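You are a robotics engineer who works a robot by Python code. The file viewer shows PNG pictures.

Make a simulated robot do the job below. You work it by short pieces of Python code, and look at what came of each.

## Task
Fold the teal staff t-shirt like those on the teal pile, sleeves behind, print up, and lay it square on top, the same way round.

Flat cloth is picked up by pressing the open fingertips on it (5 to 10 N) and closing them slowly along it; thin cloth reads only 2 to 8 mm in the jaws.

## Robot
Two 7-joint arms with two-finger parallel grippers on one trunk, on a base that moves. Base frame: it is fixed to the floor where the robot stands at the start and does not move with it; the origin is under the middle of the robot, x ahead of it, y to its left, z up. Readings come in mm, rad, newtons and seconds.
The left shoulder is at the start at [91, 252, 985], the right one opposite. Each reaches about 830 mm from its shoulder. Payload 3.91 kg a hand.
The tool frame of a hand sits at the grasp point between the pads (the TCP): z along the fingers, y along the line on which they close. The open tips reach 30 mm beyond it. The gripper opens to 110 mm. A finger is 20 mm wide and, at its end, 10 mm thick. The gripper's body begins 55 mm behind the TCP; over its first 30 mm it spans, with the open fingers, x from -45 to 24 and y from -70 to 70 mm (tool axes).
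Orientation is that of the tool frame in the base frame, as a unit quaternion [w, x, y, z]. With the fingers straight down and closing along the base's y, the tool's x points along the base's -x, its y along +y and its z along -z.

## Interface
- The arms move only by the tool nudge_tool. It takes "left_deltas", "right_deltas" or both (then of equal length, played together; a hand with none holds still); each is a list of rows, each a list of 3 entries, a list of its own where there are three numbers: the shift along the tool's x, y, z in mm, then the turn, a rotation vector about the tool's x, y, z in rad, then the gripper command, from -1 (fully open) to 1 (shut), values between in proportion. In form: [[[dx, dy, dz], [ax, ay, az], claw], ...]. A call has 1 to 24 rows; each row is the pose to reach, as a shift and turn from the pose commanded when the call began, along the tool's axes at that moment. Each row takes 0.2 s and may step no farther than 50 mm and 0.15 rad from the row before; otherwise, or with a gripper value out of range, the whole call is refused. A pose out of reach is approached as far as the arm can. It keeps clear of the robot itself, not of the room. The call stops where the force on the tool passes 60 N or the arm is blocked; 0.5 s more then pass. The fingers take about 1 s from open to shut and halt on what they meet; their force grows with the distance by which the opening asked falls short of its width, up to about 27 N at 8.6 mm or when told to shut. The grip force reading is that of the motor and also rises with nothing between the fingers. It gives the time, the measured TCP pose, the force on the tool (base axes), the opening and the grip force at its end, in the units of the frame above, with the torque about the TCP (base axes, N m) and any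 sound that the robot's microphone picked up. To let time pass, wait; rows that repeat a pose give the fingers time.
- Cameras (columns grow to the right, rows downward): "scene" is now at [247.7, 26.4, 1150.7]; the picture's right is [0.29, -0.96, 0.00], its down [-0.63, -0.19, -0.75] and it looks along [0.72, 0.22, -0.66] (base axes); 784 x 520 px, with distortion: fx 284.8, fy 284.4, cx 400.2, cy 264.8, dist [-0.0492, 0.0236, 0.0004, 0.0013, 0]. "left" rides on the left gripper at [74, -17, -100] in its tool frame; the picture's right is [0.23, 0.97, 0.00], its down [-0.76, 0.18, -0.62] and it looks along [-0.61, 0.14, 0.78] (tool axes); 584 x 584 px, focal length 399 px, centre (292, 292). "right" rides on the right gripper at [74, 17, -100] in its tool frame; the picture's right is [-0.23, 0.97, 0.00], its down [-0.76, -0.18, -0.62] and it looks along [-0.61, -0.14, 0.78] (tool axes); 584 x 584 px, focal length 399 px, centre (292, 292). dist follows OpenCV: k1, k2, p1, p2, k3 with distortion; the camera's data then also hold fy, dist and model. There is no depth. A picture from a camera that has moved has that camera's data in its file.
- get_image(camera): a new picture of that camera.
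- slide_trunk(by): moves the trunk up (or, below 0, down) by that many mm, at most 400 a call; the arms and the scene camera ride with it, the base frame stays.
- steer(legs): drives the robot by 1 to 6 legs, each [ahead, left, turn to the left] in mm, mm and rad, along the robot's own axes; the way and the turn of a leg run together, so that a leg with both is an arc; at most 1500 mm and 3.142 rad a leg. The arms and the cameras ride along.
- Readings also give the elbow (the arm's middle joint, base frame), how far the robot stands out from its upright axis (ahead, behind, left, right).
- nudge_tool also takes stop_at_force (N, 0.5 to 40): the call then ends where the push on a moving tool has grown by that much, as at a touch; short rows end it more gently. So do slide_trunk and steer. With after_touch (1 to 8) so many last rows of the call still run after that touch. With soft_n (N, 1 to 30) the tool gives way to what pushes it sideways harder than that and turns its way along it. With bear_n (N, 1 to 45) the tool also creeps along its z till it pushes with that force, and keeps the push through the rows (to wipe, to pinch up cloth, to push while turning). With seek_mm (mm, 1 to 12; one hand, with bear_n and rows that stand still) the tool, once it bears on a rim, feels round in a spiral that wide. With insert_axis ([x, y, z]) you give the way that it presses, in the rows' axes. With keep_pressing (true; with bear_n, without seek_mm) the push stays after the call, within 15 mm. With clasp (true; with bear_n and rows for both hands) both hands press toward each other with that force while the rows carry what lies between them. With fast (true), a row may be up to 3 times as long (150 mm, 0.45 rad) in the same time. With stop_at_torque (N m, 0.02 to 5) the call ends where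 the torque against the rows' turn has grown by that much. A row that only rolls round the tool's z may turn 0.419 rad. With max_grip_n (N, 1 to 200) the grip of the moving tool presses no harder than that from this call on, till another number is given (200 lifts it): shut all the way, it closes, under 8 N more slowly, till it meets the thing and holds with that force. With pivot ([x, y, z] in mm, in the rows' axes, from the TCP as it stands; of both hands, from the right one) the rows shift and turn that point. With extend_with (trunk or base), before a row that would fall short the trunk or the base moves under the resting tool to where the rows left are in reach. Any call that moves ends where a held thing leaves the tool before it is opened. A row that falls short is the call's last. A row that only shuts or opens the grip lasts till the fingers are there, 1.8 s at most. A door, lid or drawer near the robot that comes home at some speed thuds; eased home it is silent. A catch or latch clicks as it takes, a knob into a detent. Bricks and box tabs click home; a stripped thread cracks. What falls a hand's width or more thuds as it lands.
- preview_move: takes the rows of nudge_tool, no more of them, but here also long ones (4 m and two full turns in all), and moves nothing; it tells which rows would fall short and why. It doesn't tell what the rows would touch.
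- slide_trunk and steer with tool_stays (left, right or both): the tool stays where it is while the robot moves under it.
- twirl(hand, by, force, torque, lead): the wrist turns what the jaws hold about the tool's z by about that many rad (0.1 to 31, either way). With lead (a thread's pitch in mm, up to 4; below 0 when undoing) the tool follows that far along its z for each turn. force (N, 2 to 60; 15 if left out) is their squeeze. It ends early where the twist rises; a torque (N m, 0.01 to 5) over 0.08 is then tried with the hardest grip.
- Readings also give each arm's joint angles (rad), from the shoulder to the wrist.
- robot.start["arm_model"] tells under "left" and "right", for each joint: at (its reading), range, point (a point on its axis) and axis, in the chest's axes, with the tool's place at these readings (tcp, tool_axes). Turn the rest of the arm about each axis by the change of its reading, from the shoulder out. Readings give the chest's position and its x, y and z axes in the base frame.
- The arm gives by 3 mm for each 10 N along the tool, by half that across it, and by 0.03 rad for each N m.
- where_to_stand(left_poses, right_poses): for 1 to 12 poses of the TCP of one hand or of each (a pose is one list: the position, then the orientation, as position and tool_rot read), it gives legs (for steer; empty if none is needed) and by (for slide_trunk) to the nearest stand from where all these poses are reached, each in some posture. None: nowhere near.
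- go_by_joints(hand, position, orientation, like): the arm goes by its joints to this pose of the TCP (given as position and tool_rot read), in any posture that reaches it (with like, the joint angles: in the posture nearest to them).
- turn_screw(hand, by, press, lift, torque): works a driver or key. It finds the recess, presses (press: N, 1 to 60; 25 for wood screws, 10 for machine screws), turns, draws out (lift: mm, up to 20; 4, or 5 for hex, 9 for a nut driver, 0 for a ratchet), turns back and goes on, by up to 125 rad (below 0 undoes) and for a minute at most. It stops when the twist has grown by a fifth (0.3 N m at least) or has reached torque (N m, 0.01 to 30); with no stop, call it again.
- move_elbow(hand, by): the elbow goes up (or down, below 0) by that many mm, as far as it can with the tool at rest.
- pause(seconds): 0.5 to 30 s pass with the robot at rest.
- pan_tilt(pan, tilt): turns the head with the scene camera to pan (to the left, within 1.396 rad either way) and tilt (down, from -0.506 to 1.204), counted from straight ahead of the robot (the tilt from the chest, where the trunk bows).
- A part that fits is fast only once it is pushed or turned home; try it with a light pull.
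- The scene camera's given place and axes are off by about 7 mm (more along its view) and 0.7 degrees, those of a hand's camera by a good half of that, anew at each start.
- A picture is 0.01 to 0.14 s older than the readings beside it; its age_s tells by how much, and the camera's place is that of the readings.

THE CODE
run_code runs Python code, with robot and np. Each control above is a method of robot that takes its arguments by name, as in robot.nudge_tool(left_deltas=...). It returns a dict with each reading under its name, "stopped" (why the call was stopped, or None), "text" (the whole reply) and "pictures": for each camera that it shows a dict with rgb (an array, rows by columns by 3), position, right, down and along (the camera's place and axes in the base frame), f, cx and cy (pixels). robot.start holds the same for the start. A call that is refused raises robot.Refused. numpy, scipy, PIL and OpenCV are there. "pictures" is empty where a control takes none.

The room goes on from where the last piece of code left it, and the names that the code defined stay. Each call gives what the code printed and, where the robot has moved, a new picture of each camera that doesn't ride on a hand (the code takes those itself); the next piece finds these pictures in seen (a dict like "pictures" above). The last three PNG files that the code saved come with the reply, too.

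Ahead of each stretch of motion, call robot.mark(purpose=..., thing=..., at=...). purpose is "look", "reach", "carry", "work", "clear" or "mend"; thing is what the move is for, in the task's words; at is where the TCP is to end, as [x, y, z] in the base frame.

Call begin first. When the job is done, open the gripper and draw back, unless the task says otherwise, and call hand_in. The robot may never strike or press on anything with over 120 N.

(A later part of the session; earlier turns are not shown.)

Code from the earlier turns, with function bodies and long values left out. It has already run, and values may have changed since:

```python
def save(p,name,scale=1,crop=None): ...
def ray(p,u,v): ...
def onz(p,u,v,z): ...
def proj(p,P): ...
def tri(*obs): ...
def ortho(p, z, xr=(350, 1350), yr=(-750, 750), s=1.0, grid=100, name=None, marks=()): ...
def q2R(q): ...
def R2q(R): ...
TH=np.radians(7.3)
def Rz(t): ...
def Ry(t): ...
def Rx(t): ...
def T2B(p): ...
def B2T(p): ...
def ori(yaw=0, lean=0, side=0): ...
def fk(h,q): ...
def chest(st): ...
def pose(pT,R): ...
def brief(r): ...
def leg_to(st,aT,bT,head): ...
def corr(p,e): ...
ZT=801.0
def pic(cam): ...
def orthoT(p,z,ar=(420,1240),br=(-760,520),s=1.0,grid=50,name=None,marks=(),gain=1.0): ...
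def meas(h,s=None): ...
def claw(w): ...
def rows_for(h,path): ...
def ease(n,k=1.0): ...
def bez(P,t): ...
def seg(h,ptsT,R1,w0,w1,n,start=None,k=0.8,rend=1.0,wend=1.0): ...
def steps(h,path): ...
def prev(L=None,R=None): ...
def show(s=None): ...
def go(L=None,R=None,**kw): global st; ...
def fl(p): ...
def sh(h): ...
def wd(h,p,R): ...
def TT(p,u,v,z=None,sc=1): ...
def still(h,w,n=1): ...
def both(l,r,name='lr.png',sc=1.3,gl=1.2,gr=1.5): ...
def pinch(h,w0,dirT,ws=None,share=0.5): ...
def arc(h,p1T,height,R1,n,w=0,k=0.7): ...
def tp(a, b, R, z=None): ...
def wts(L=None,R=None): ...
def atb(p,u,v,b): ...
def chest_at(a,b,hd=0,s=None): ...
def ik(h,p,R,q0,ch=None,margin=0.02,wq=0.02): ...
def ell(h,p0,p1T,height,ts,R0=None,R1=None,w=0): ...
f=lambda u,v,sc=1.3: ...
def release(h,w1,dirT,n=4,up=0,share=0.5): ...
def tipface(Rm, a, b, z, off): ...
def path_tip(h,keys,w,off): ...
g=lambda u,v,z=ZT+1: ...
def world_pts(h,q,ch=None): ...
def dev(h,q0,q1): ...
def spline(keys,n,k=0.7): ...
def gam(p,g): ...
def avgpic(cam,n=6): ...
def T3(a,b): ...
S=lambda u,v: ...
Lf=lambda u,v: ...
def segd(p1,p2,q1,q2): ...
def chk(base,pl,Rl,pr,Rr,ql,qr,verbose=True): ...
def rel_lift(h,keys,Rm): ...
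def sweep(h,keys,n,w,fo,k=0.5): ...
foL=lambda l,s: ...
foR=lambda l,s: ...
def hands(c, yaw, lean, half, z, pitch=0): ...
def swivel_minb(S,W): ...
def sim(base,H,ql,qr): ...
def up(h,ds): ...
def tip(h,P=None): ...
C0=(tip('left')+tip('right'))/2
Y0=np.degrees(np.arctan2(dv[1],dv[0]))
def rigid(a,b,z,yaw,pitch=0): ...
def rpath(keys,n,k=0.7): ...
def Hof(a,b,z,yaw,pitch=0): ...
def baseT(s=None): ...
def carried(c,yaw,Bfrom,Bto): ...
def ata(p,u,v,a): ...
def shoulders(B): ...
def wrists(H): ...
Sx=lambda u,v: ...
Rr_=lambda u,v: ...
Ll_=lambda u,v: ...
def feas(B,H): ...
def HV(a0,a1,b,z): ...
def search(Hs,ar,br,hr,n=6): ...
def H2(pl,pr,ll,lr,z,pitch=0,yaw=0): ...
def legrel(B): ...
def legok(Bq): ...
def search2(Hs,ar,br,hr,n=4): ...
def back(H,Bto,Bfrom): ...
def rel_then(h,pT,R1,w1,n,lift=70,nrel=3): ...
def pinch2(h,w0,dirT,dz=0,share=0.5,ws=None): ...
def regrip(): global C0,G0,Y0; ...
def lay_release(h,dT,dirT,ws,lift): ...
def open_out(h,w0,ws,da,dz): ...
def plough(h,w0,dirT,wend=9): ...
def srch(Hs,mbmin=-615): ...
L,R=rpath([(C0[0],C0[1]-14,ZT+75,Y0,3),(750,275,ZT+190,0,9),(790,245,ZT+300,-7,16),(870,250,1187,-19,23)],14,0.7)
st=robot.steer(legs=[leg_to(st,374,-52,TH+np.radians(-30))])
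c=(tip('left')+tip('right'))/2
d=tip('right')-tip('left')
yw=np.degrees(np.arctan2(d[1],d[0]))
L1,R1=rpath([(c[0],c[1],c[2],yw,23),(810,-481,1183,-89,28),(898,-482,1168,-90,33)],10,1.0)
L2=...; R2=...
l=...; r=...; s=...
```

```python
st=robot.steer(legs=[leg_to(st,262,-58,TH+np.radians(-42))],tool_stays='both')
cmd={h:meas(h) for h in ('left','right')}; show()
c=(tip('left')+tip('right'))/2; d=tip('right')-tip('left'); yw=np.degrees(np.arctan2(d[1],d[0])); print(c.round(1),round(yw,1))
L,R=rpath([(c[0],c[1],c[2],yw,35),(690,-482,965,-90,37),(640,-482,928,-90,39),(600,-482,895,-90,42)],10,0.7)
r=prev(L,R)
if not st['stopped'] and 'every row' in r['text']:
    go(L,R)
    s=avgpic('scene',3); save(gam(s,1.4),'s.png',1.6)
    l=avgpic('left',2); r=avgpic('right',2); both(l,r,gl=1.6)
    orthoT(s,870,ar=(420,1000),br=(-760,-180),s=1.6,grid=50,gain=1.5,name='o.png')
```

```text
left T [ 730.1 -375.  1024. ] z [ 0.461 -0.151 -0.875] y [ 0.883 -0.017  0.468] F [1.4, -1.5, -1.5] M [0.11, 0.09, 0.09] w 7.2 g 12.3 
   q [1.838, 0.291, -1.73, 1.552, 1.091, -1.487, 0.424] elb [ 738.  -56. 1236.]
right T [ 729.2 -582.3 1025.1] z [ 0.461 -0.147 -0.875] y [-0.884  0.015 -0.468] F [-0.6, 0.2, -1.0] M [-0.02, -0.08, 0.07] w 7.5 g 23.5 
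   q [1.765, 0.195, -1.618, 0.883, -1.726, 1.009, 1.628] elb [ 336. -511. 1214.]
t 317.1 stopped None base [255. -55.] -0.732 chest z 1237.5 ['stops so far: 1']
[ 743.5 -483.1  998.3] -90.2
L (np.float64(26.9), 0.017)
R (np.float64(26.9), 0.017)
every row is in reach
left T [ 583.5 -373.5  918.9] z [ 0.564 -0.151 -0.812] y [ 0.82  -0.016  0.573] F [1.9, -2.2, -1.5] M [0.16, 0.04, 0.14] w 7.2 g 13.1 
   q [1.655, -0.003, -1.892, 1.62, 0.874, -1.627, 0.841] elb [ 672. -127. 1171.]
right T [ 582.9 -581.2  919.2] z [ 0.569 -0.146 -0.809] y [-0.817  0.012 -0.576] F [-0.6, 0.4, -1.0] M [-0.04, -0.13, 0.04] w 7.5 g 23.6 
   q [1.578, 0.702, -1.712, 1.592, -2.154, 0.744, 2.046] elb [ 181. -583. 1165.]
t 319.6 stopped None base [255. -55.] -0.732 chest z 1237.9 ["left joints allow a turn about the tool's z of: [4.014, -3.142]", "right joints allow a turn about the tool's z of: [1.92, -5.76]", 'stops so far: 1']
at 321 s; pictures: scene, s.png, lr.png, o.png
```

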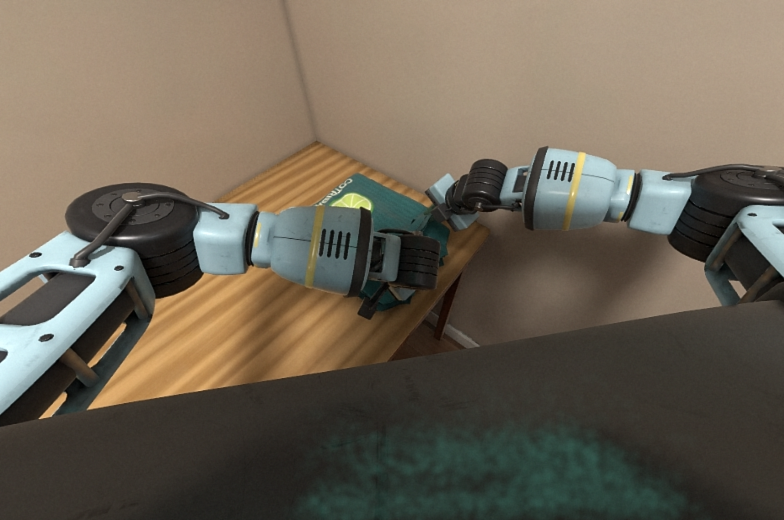

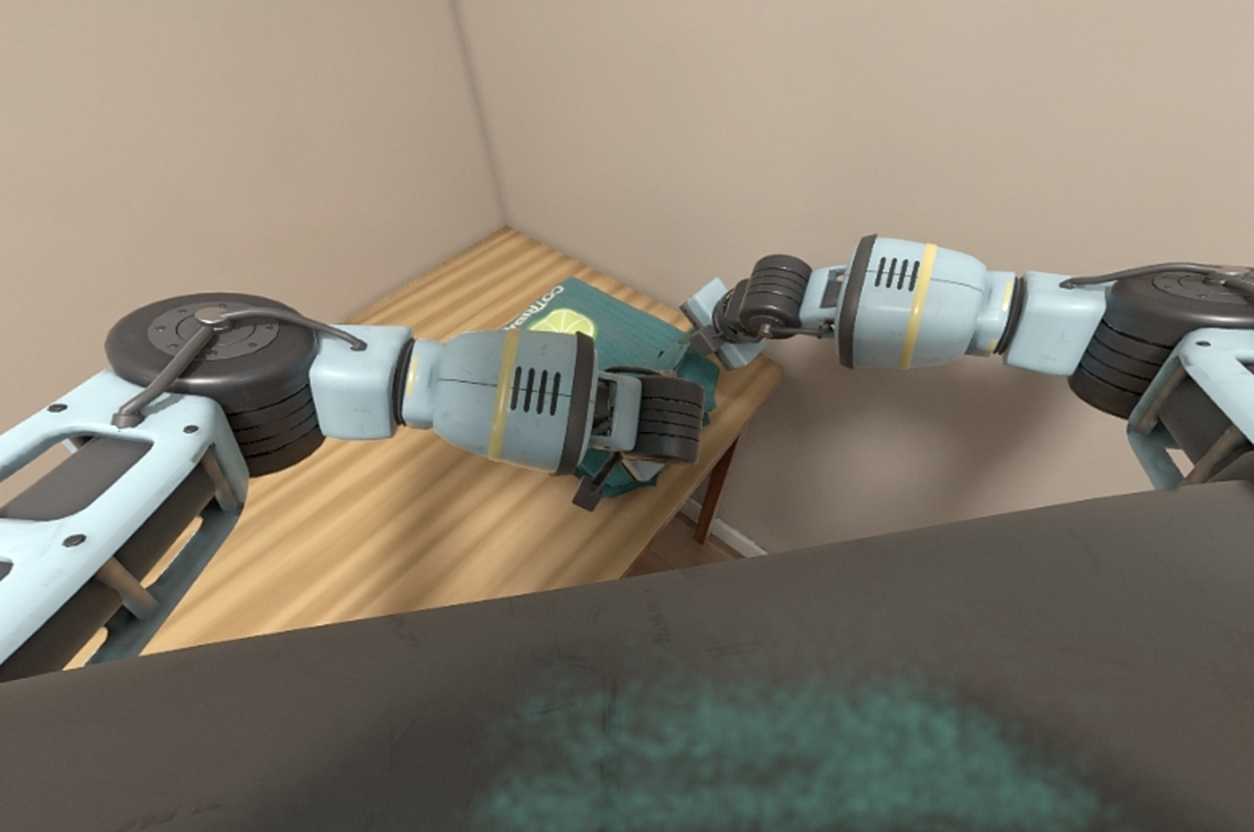

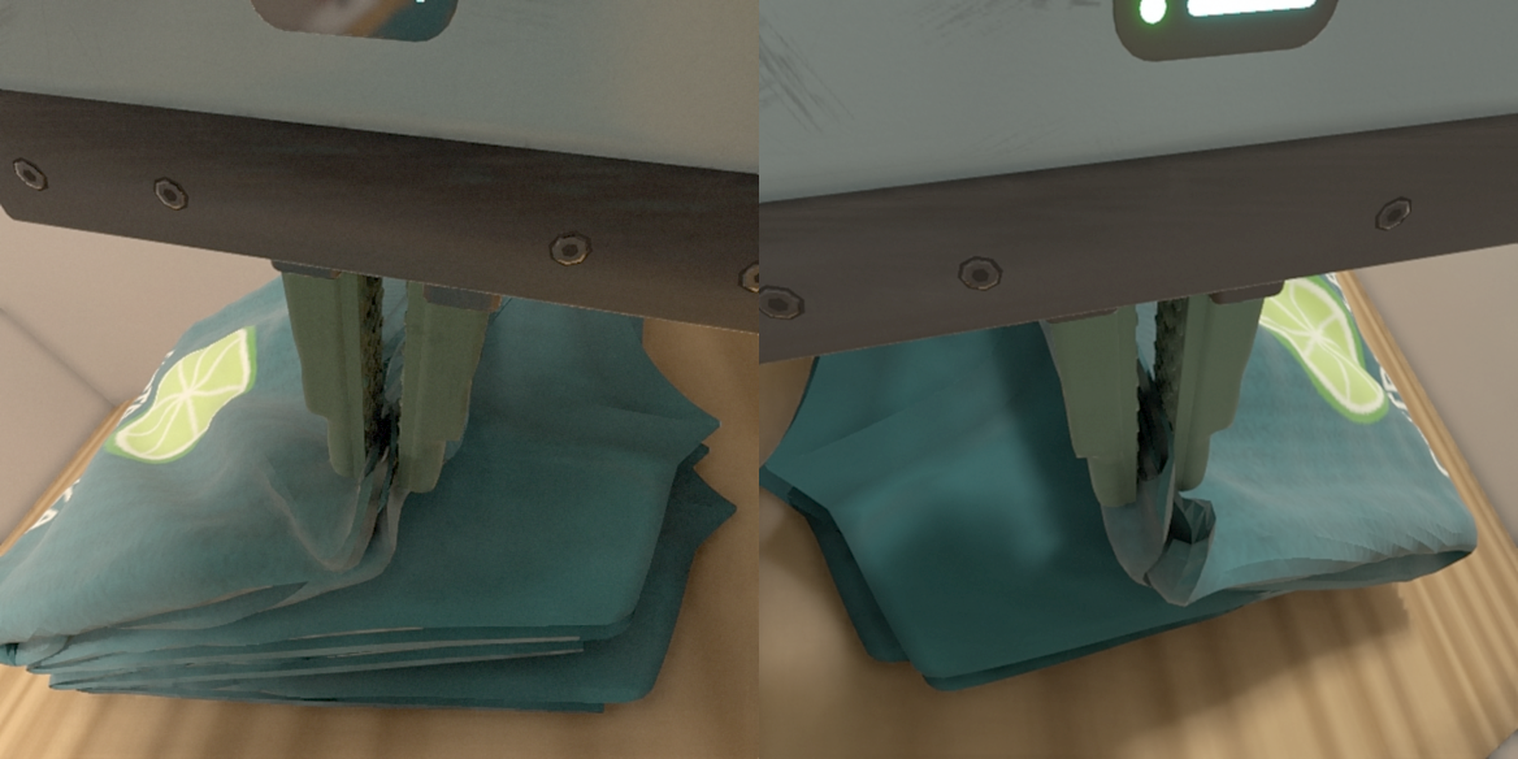

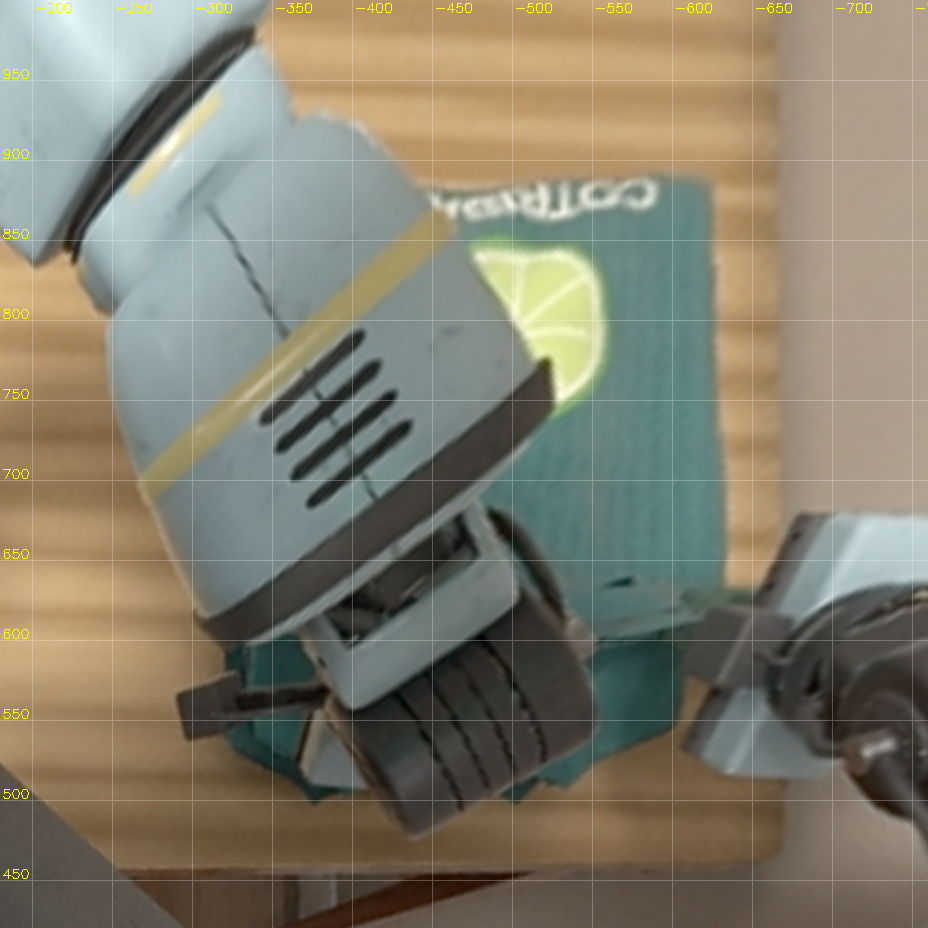

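```python
try:
    print('lime',T3((l,*f(187,395)),(r,*f(1313-759,333))))
except Exception as e: print(e)
for z in (865,880,895): print(z,TT(l,*f(187,395),z),TT(r,*f(1313-759,333),z),TT(s,560,328,z,1.6))
orthoT(l,850,ar=(480,920),br=(-660,-280),s=2,grid=20,gain=1.8,name='ol.png')
orthoT(r,850,ar=(480,920),br=(-680,-300),s=2,grid=20,gain=1.6,name='or.png')
```

```text
lime (array([ 777.9, -480.6,   82. ]), [1.8, 1.8])
865 [ 830.9 -520.6  865. ] [ 815.1 -459.4  865. ] [ 806.8 -512.6  865. ]
880 [ 791.1 -490.2  880. ] [ 780.3 -479.   880. ] [ 793.7 -502.3  880. ]
895 [ 751.4 -459.8  895. ] [ 745.5 -498.6  895. ] [ 780.7 -492.   895. ]
at 321 s; pictures: ol.png, or.png
```

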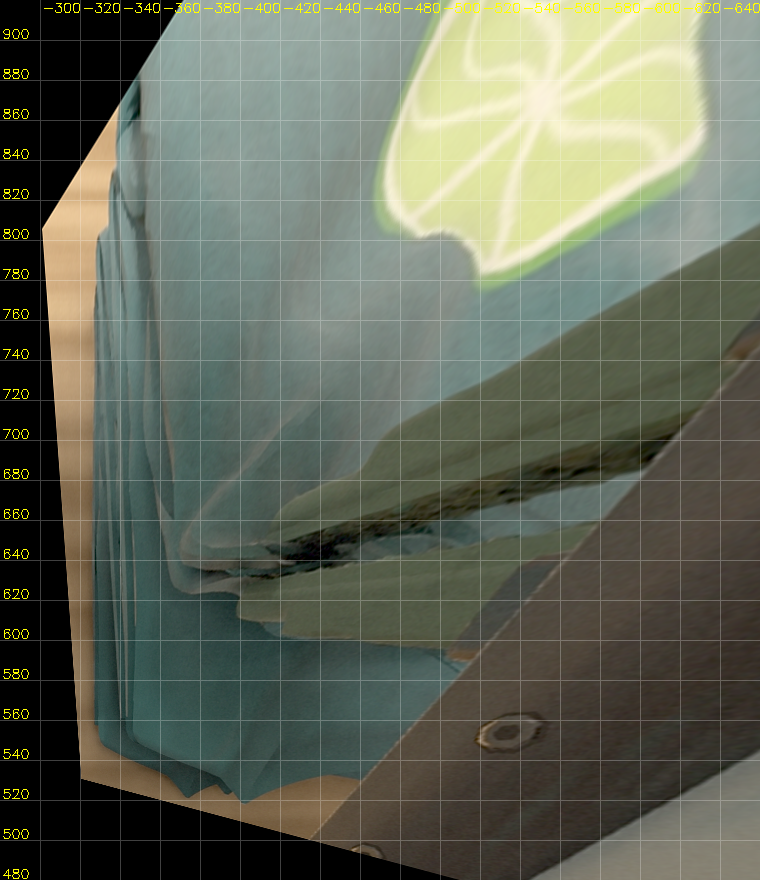

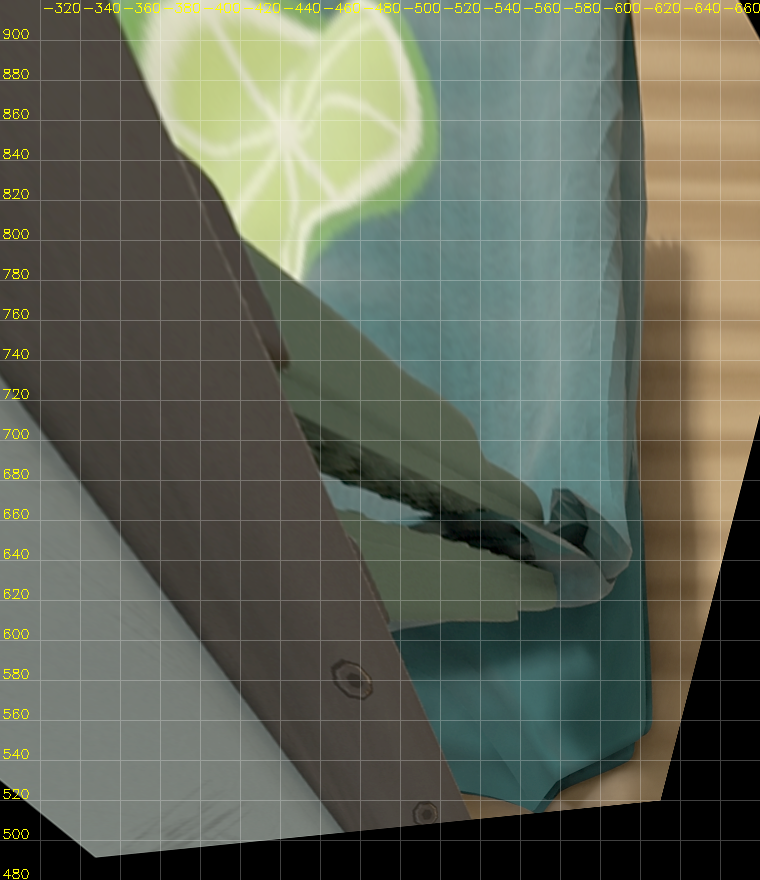

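```python
L,R=rpath([(600,-482,895,-90,42),(584,-482,886,-90,44),(574,-482,876,-90,46)],5,0.8)
r=prev(L,R)
if 'every row' in r['text']:
    go(L,R)
    s=avgpic('scene',3); save(gam(s,1.4),'s.png',3,crop=(280,130,560,350))
    l=avgpic('left',2); r=avgpic('right',2); both(l,r,gl=1.6)
    orthoT(s,870,ar=(420,1000),br=(-760,-180),s=1.6,grid=50,gain=1.5,name='o.png')
```

```text
L (np.float64(9.7), 0.02)
R (np.float64(9.7), 0.02)
every row is in reach
left T [ 555.7 -374.1  899.3] z [ 0.617 -0.15  -0.772] y [ 0.78  -0.011  0.626] F [2.0, -2.1, -1.4] M [0.14, -0.03, 0.15] w 7.5 g 12.6 
   q [1.611, -0.096, -1.939, 1.578, 0.826, -1.686, 0.906] elb [ 647. -145. 1155.]
right T [ 554.9 -581.7  899.5] z [ 0.622 -0.144 -0.77 ] y [-0.777  0.01  -0.63 ] F [-0.5, 0.5, -0.8] M [-0.02, -0.18, 0.06] w 7.5 g 22.7 
   q [1.518, 0.792, -1.721, 1.674, -2.295, 0.646, 2.133] elb [ 148. -587. 1153.]
t 326.0 stopped None base [255. -55.] -0.732 chest z 1237.2 ["left joints allow a turn about the tool's z of: [2.443, -2.967]", "right joints allow a turn about the tool's z of: [2.094, -6.109]", 'stops so far: 1']
at 327 s; pictures: scene, s.png, lr.png, o.png
```

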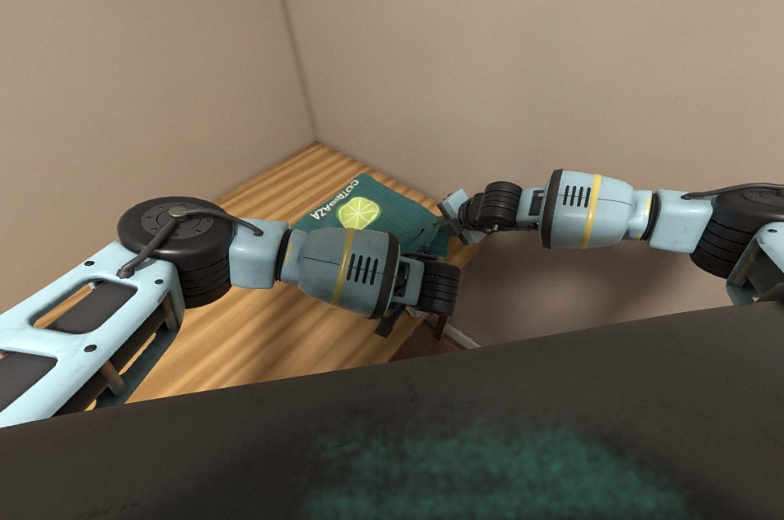

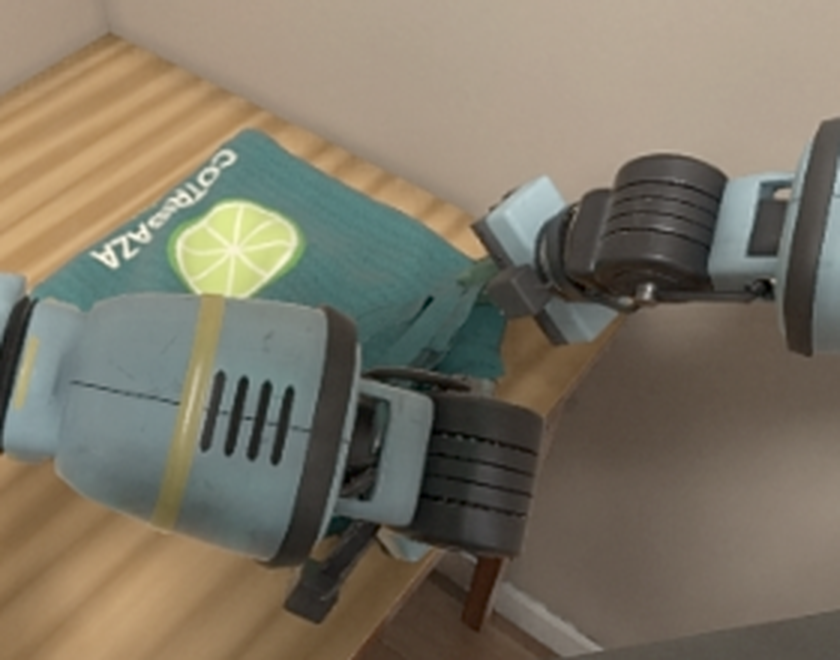

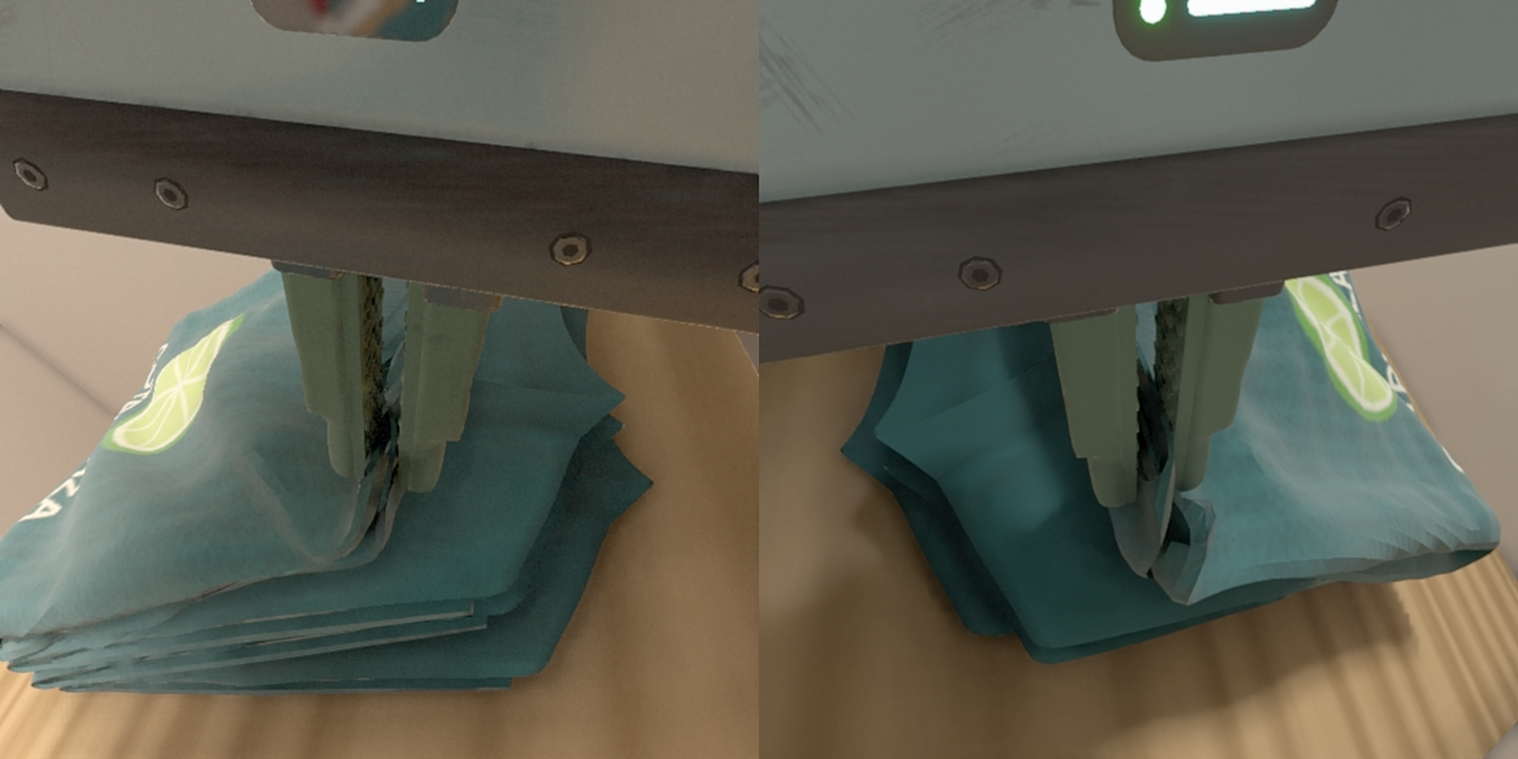

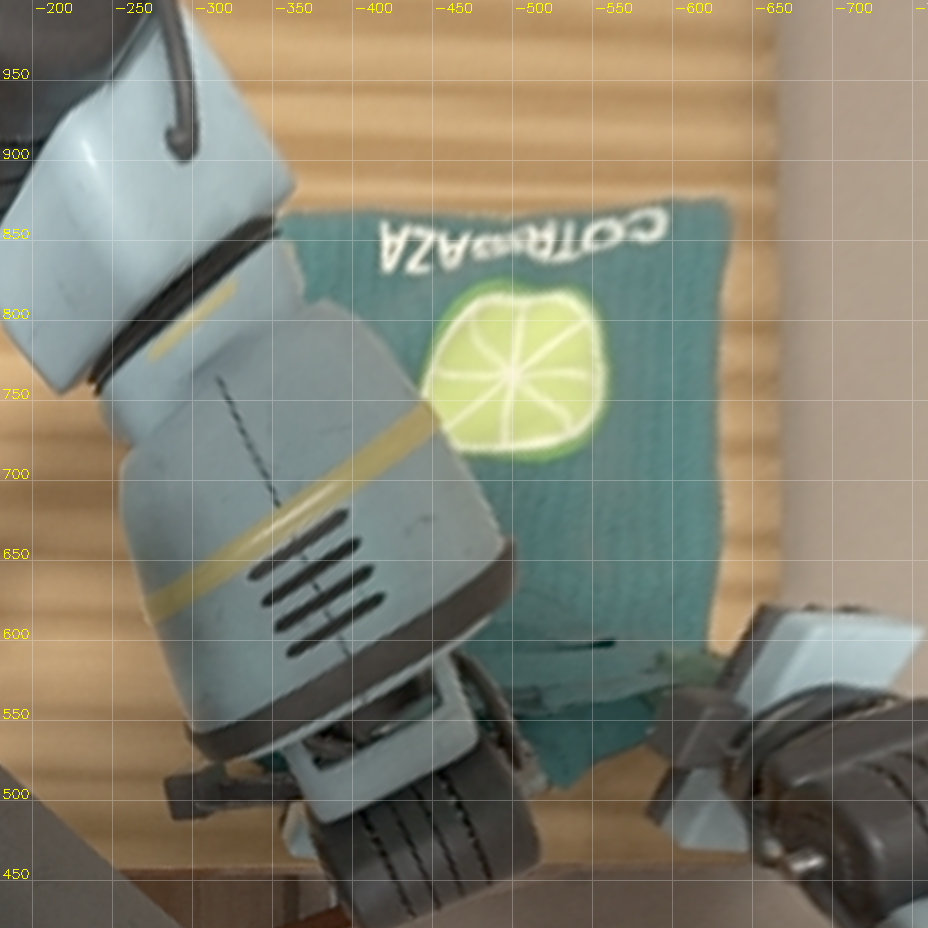

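```python
robot.mark(purpose='clear',thing='teal staff t-shirt',at=list(map(float,T2B([490,-482,1000]))))
P=[rigid(574,-482,876+0.5*i,-90,46) for i in range(3)]
L=[(p[0][0],p[0][1],w) for p,w in zip(P,(15,24,30))]; R=[(p[1][0],p[1][1],w) for p,w in zip(P,(15,24,30))]
L2,R2=rpath([(574,-482,877,-90,46),(548,-482,875,-90,45),(520,-481,877,-90,42),(503,-476,905,-90,35),(505,-465,965,-90,26)],13,0.6)
L+=[(p,R_,30) for p,R_,_ in L2]; R+=[(p,R_,30) for p,R_,_ in R2]
r=prev(L,R)
ql=np.array(st['left_joint angles']); qr=np.array(st['right_joint angles']); B=baseT()
a,b=sim(B,Hof(520,-481,877,-90,42),ql,qr); a,b=sim(B,Hof(505,-465,965,-90,26),a,b)
```

```text
L (np.float64(18.2), 0.053)
R (np.float64(18.2), 0.053)
every row is in reach
(np.float64(255.1327908241363), np.float64(-55.36712965548693), np.float64(-41.96394660541481)) L [ 1.6 -0.2 -1.9  1.6  0.9 -1.7  1. ] 0 492 | R [ 1.5  0.9 -1.7  1.8 -2.3  0.7  2.1] 0 441 elb [ 109. -591. 1165.] minb -596 gap 206 head 254
(np.float64(255.1327908241363), np.float64(-55.36712965548693), np.float64(-41.96394660541481)) L [ 1.7 -0.  -1.6  1.8  1.1 -1.7  0.9] 0 445 | R [ 1.8  0.9 -1.7  1.9 -1.9  1.2  2. ] 0 427 elb [ 135. -597. 1220.] minb -597 gap 206 head 227
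at 327 s; pictures: scene
```

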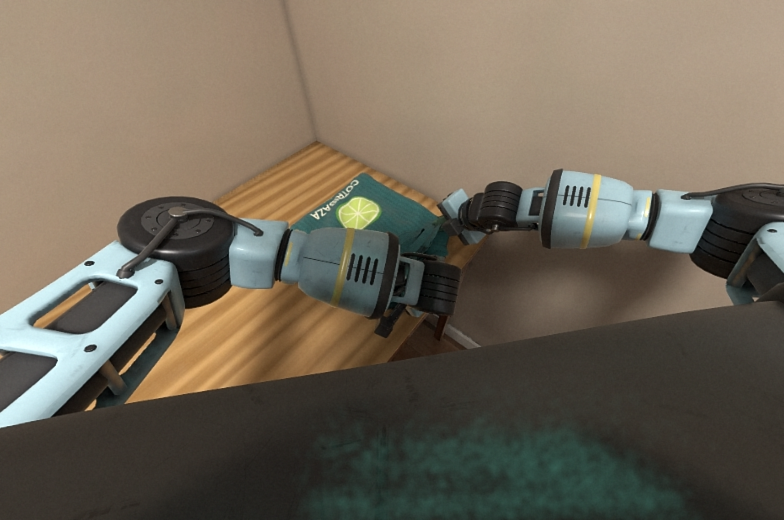

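```python
L2,R2=rpath([(574,-482,877,-90,46),(548,-482,875,-90,45),(518,-481,878,-90,42)],7,0.7)
L=L[:3]+[(p,R_,30) for p,R_,_ in L2]; R=R[:3]+[(p,R_,30) for p,R_,_ in R2]
go(L,R)
s=avgpic('scene',3); save(gam(s,1.4),'s.png',3,crop=(280,130,560,350))
l=avgpic('left',2); r=avgpic('right',2); both(l,r,gl=1.6)
orthoT(s,870,ar=(420,1000),br=(-760,-180),s=1.6,grid=50,gain=1.5,name='o.png')
```

```text
left T [ 501.1 -373.5  902.4] z [ 0.57  -0.148 -0.808] y [ 0.816 -0.012  0.577] F [1.0, -1.7, -1.4] M [0.17, 0.0, 0.13] w 30.0 g 0.1 
   q [1.58, -0.18, -1.902, 1.58, 0.873, -1.73, 0.962] elb [ 623. -160. 1148.]
right T [ 500.2 -580.6  901.8] z [ 0.573 -0.145 -0.807] y [-0.815  0.011 -0.58 ] F [-0.9, 0.0, -0.9] M [-0.02, -0.17, 0.02] w 29.7 g 0.0 
   q [1.518, 0.929, -1.726, 1.826, -2.283, 0.712, 2.108] elb [ 105. -590. 1163.]
t 333.7 stopped None base [255. -55.] -0.732 chest z 1237.2 ["left joints allow a turn about the tool's z of: [1.92, -2.443]", "right joints allow a turn about the tool's z of: [2.094, -5.76]", 'stops so far: 1']
at 334 s; pictures: scene, s.png, lr.png, o.png
```

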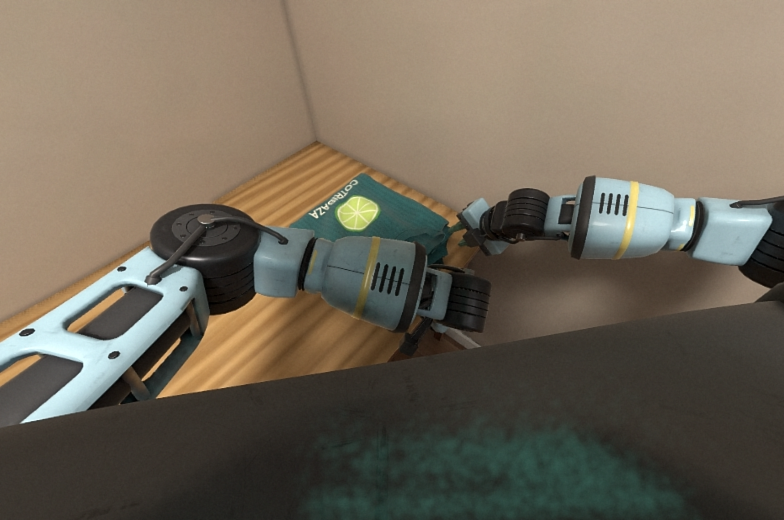

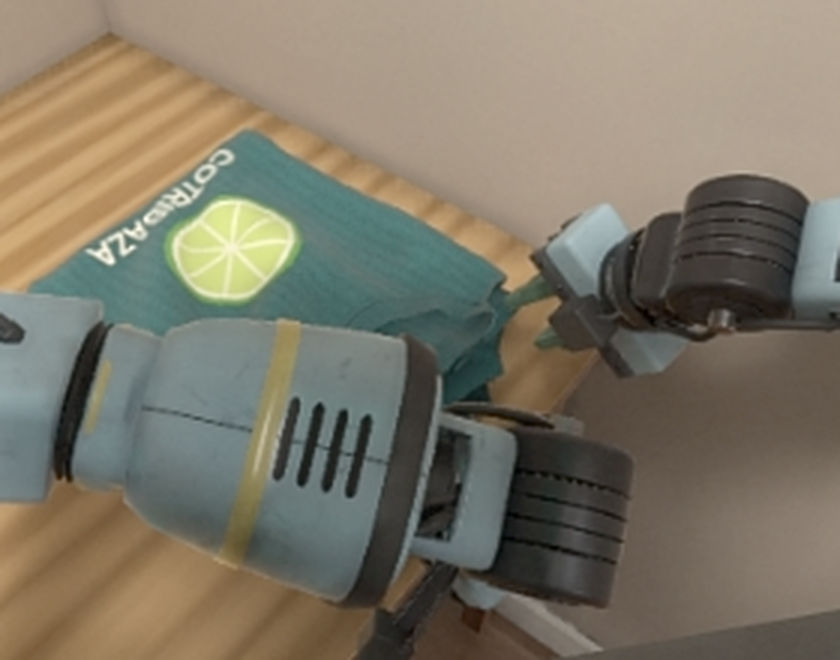

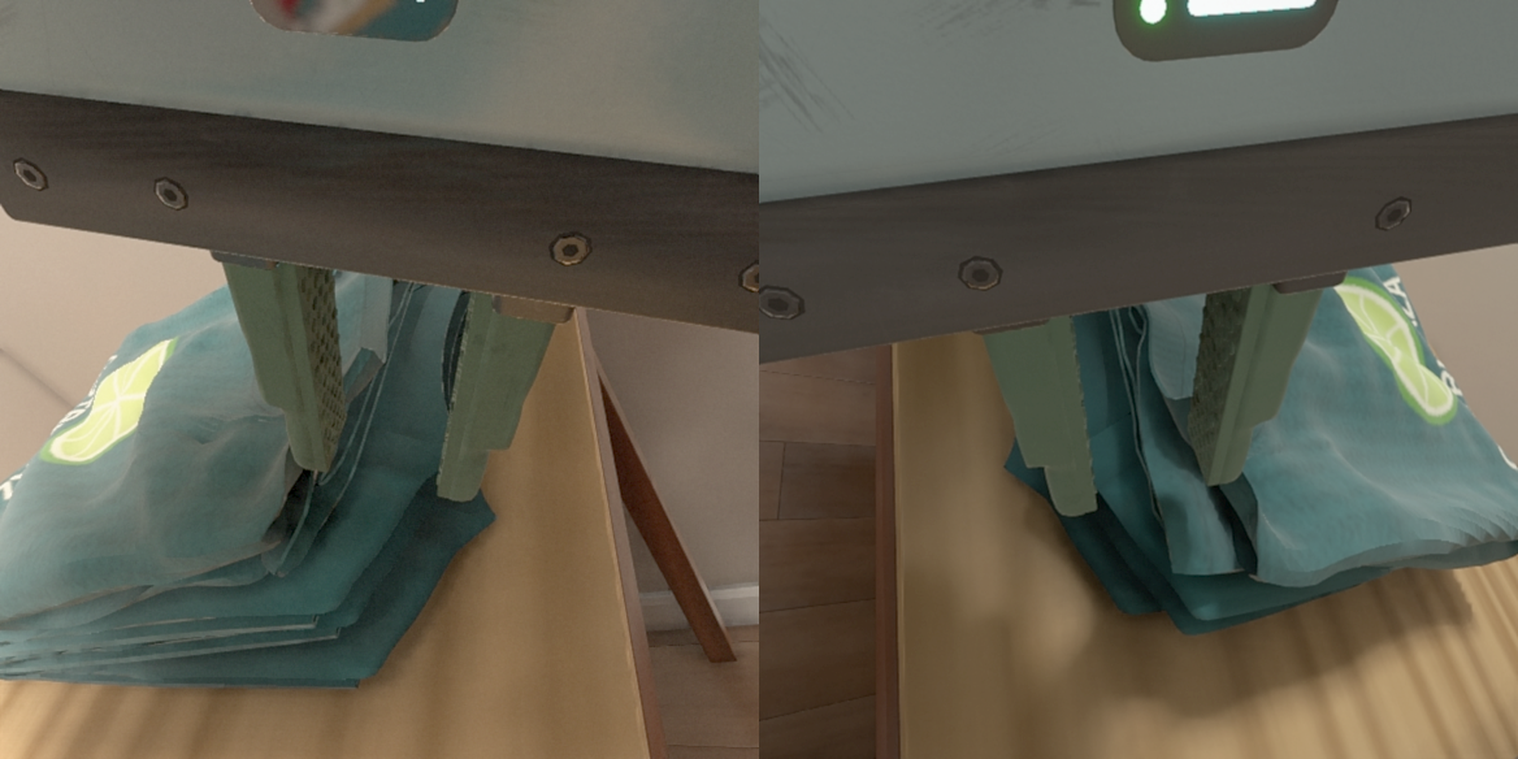

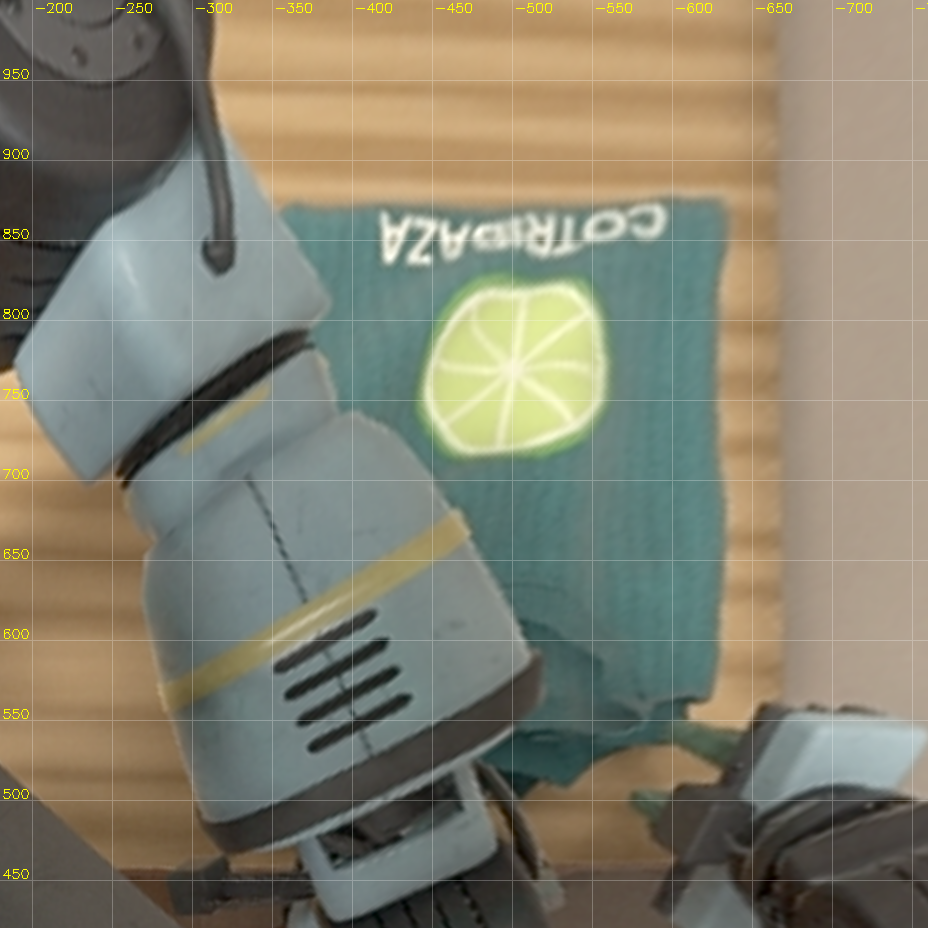

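```python
pl=B2T(cmd['left'][0]); pr=B2T(cmd['right'][0])
Rl=ori(-90,8,12); Rr=rigid(520,-481,980,-90,20)[1][1]
L=seg('left',[pl+[-15,5,90],[600,-215,1030]],Rl,30,44,11,k=0.8)
R=seg('right',[pr+[-15,0,60],[520,-575,1020]],Rr,30,44,11,k=0.8)
robot.mark(purpose='clear',thing='teal staff t-shirt',at=list(map(float,T2B([600,-215,1030]))))
r=prev(L,R)
if 'every row' in r['text']:
    go(L,R)
    s=avgpic('scene',5); save(gam(s,1.4),'s.png',4,crop=(260,140,500,350))
    l=avgpic('left',3); r=avgpic('right',3); both(l,r,gl=1.6)
    orthoT(s,870,ar=(420,1000),br=(-760,-180),s=1.6,grid=50,gain=1.5,name='o.png')
```

```text
L (np.float64(34.3), 0.053)
R (np.float64(15.7), 0.051)
every row is in reach
left T [ 599.2 -215.2 1029.5] z [ 0.209 -0.132 -0.969] y [0.978 0.031 0.207] F [0.8, -0.6, -0.8] M [0.07, 0.08, 0.01] w 42.9 g 0.0 
   q [1.689, 0.581, -1.513, 2.281, 1.244, -1.698, 0.848] elb [ 772.   34. 1198.]
right T [ 518.8 -575.  1019.5] z [ 0.227 -0.145 -0.963] y [-0.973  0.015 -0.232] F [-0.5, 0.0, -0.4] M [0.0, -0.07, 0.01] w 43.8 g 0.1 
   q [1.857, 0.747, -1.719, 1.724, -1.765, 1.265, 1.892] elb [ 173. -592. 1240.]
t 336.5 stopped None base [255. -55.] -0.732 chest z 1237.6 ["left joints allow a turn about the tool's z of: [3.84, -2.269]", "right joints allow a turn about the tool's z of: [1.047, -4.887]", 'stops so far: 1']
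at 336 s; pictures: scene, s.png, lr.png, o.png
```

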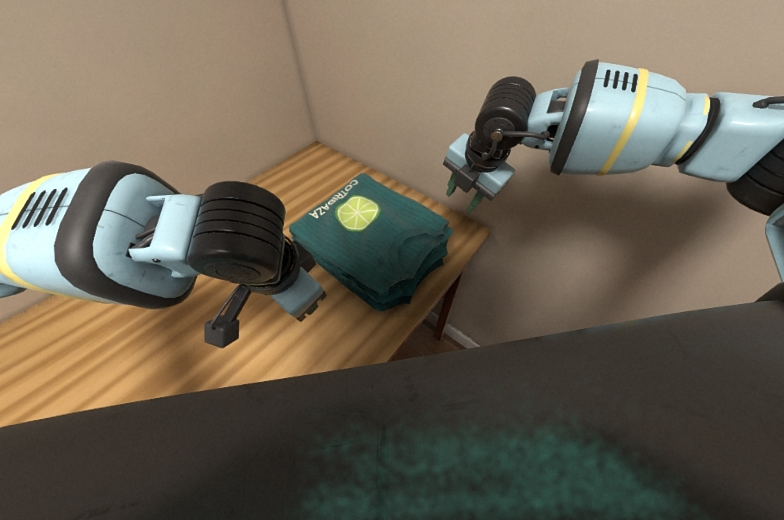

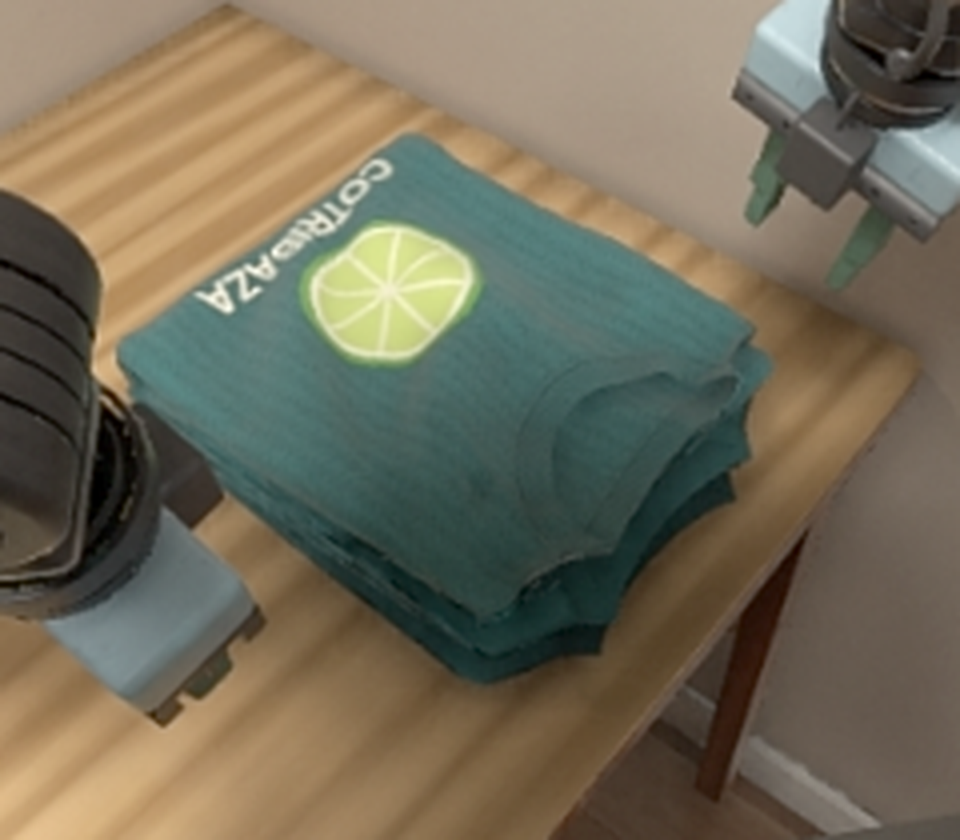

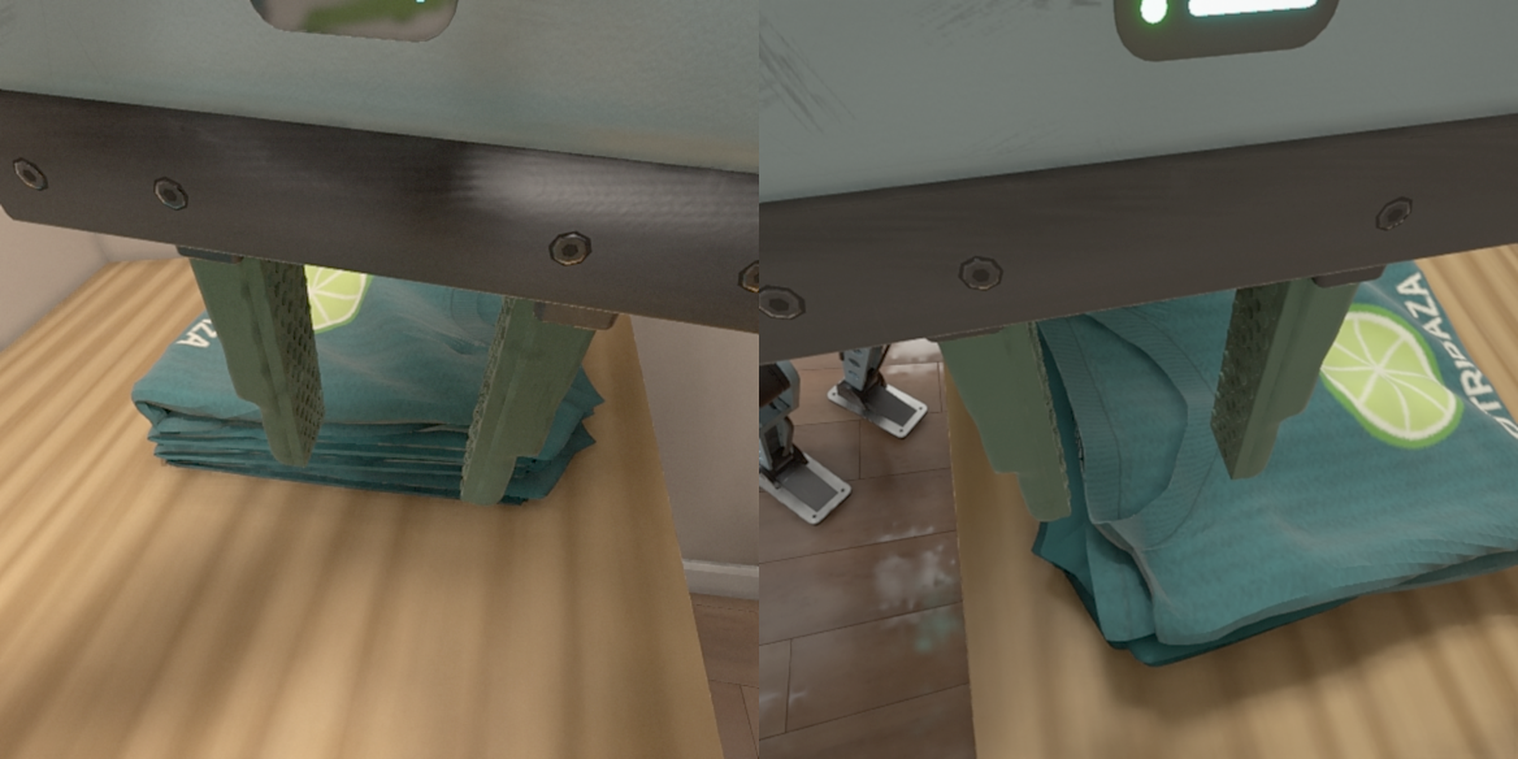

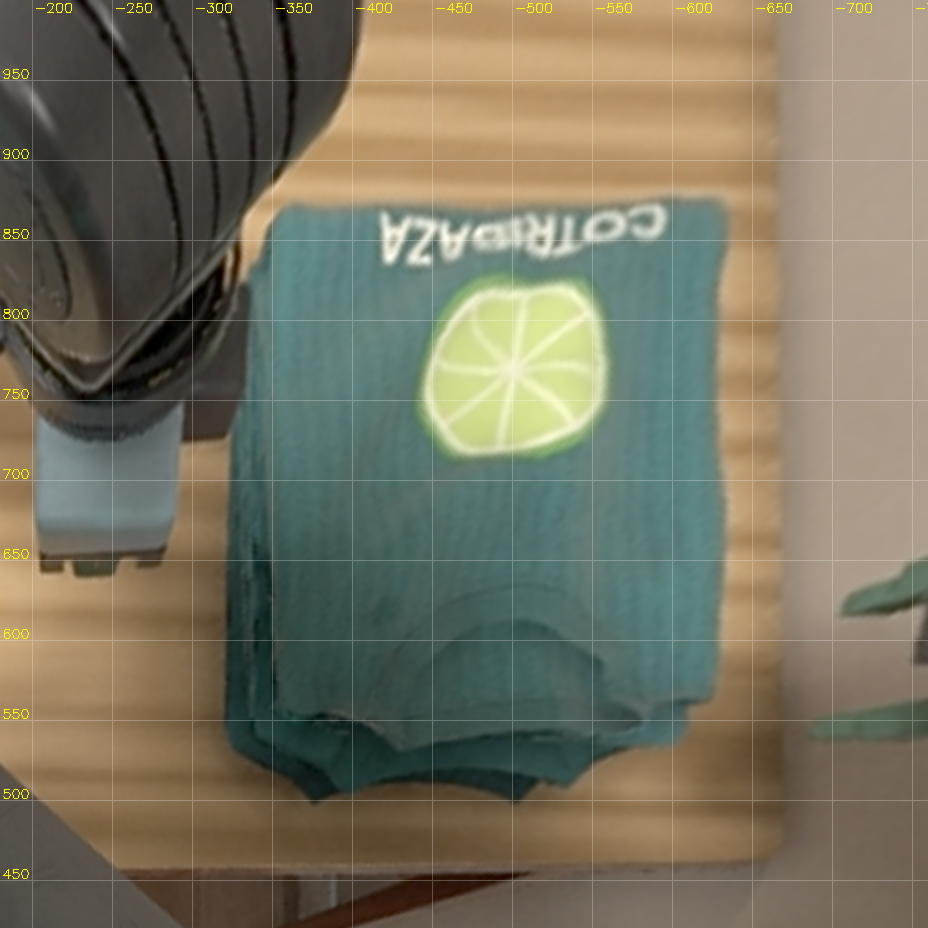

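```python
save(gam(l,1.9)[::-1,::-1],'l.png',3,crop=(80,190,490,410))
save(gam(r,1.7)[::-1,::-1],'r.png',2.6,crop=(180,190,584,540))
S=lambda u,v:(s,260+u/4,140+v/4)
print('lime',T3(S(390,291),(r,*f(1378-759,371))))
print('right shoulder',T3(S(756,328),(r,*f(1160-759,643))))
print('right collar tip',T3(S(740,383),(r,*f(1092-759,522))))
print('right hem corner',T3(S(772,358),(r,*f(1112-759,640))))
print('far left corner',T3(S(118,352),(l,*f(133,390))))
print('left collar tip',T3(S(612,551),(l,*f(588,373))))
print('pile top left tip',T3(S(616,602),(l,*f(605,402))))
print('pile bottom left tip',T3(S(601,655),(l,*f(595,439))))
print('pile bottom right tip',T3(S(735,499),(r,*f(1032-759,550))))
for nm,uv,z in [('shirt loop',(133,390),868),('pile top far corner',(148,437),838),('pile low far corner',(160,463),805)]: print(nm,TT(l,*f(*uv),z))
for nm,uv in [('far right',(412,133)),('left shoulder',(478,620)),('right mid',(590,238))]: print(nm,[TT(*S(*uv),z)[:2] for z in (870,880)])
```

```text
lime (array([ 752.1, -489.5,   83.6]), [1.8, 1.8])
right shoulder (array([ 556.3, -615.9,   77. ]), [1.2, 1.2])
right collar tip (array([ 533.9, -561.1,   89.3]), [1.3, 1.3])
right hem corner (array([ 538. , -609.2,   67.4]), [1.6, 1.6])
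far left corner (array([ 850.6, -346.1,   85.9]), [3.4, 3.4])
left collar tip (array([ 535. , -440.4,   43.2]), [4.9, 4.9])
pile top left tip (array([ 520.5, -425.3,   26.1]), [2.1, 2.1])
pile bottom left tip (array([ 520.8, -411.7,   -6.7]), [4.0, 4.0])
pile bottom right tip (array([ 515.4, -546.9,    3.3]), [0.6, 0.6])
shirt loop [ 880.1 -365.   868. ]
pile top far corner [ 866.2 -342.2  838. ]
pile low far corner [ 871.8 -341.5  805. ]
far right [array([ 869.1, -631.2]), array([ 859.1, -622. ])]
left shoulder [array([ 558.8, -351.2]), array([ 554.7, -347.3])]
right mid [array([ 695.4, -623.3]), array([ 688.7, -614.3])]
at 336 s; pictures: l.png, r.png
```

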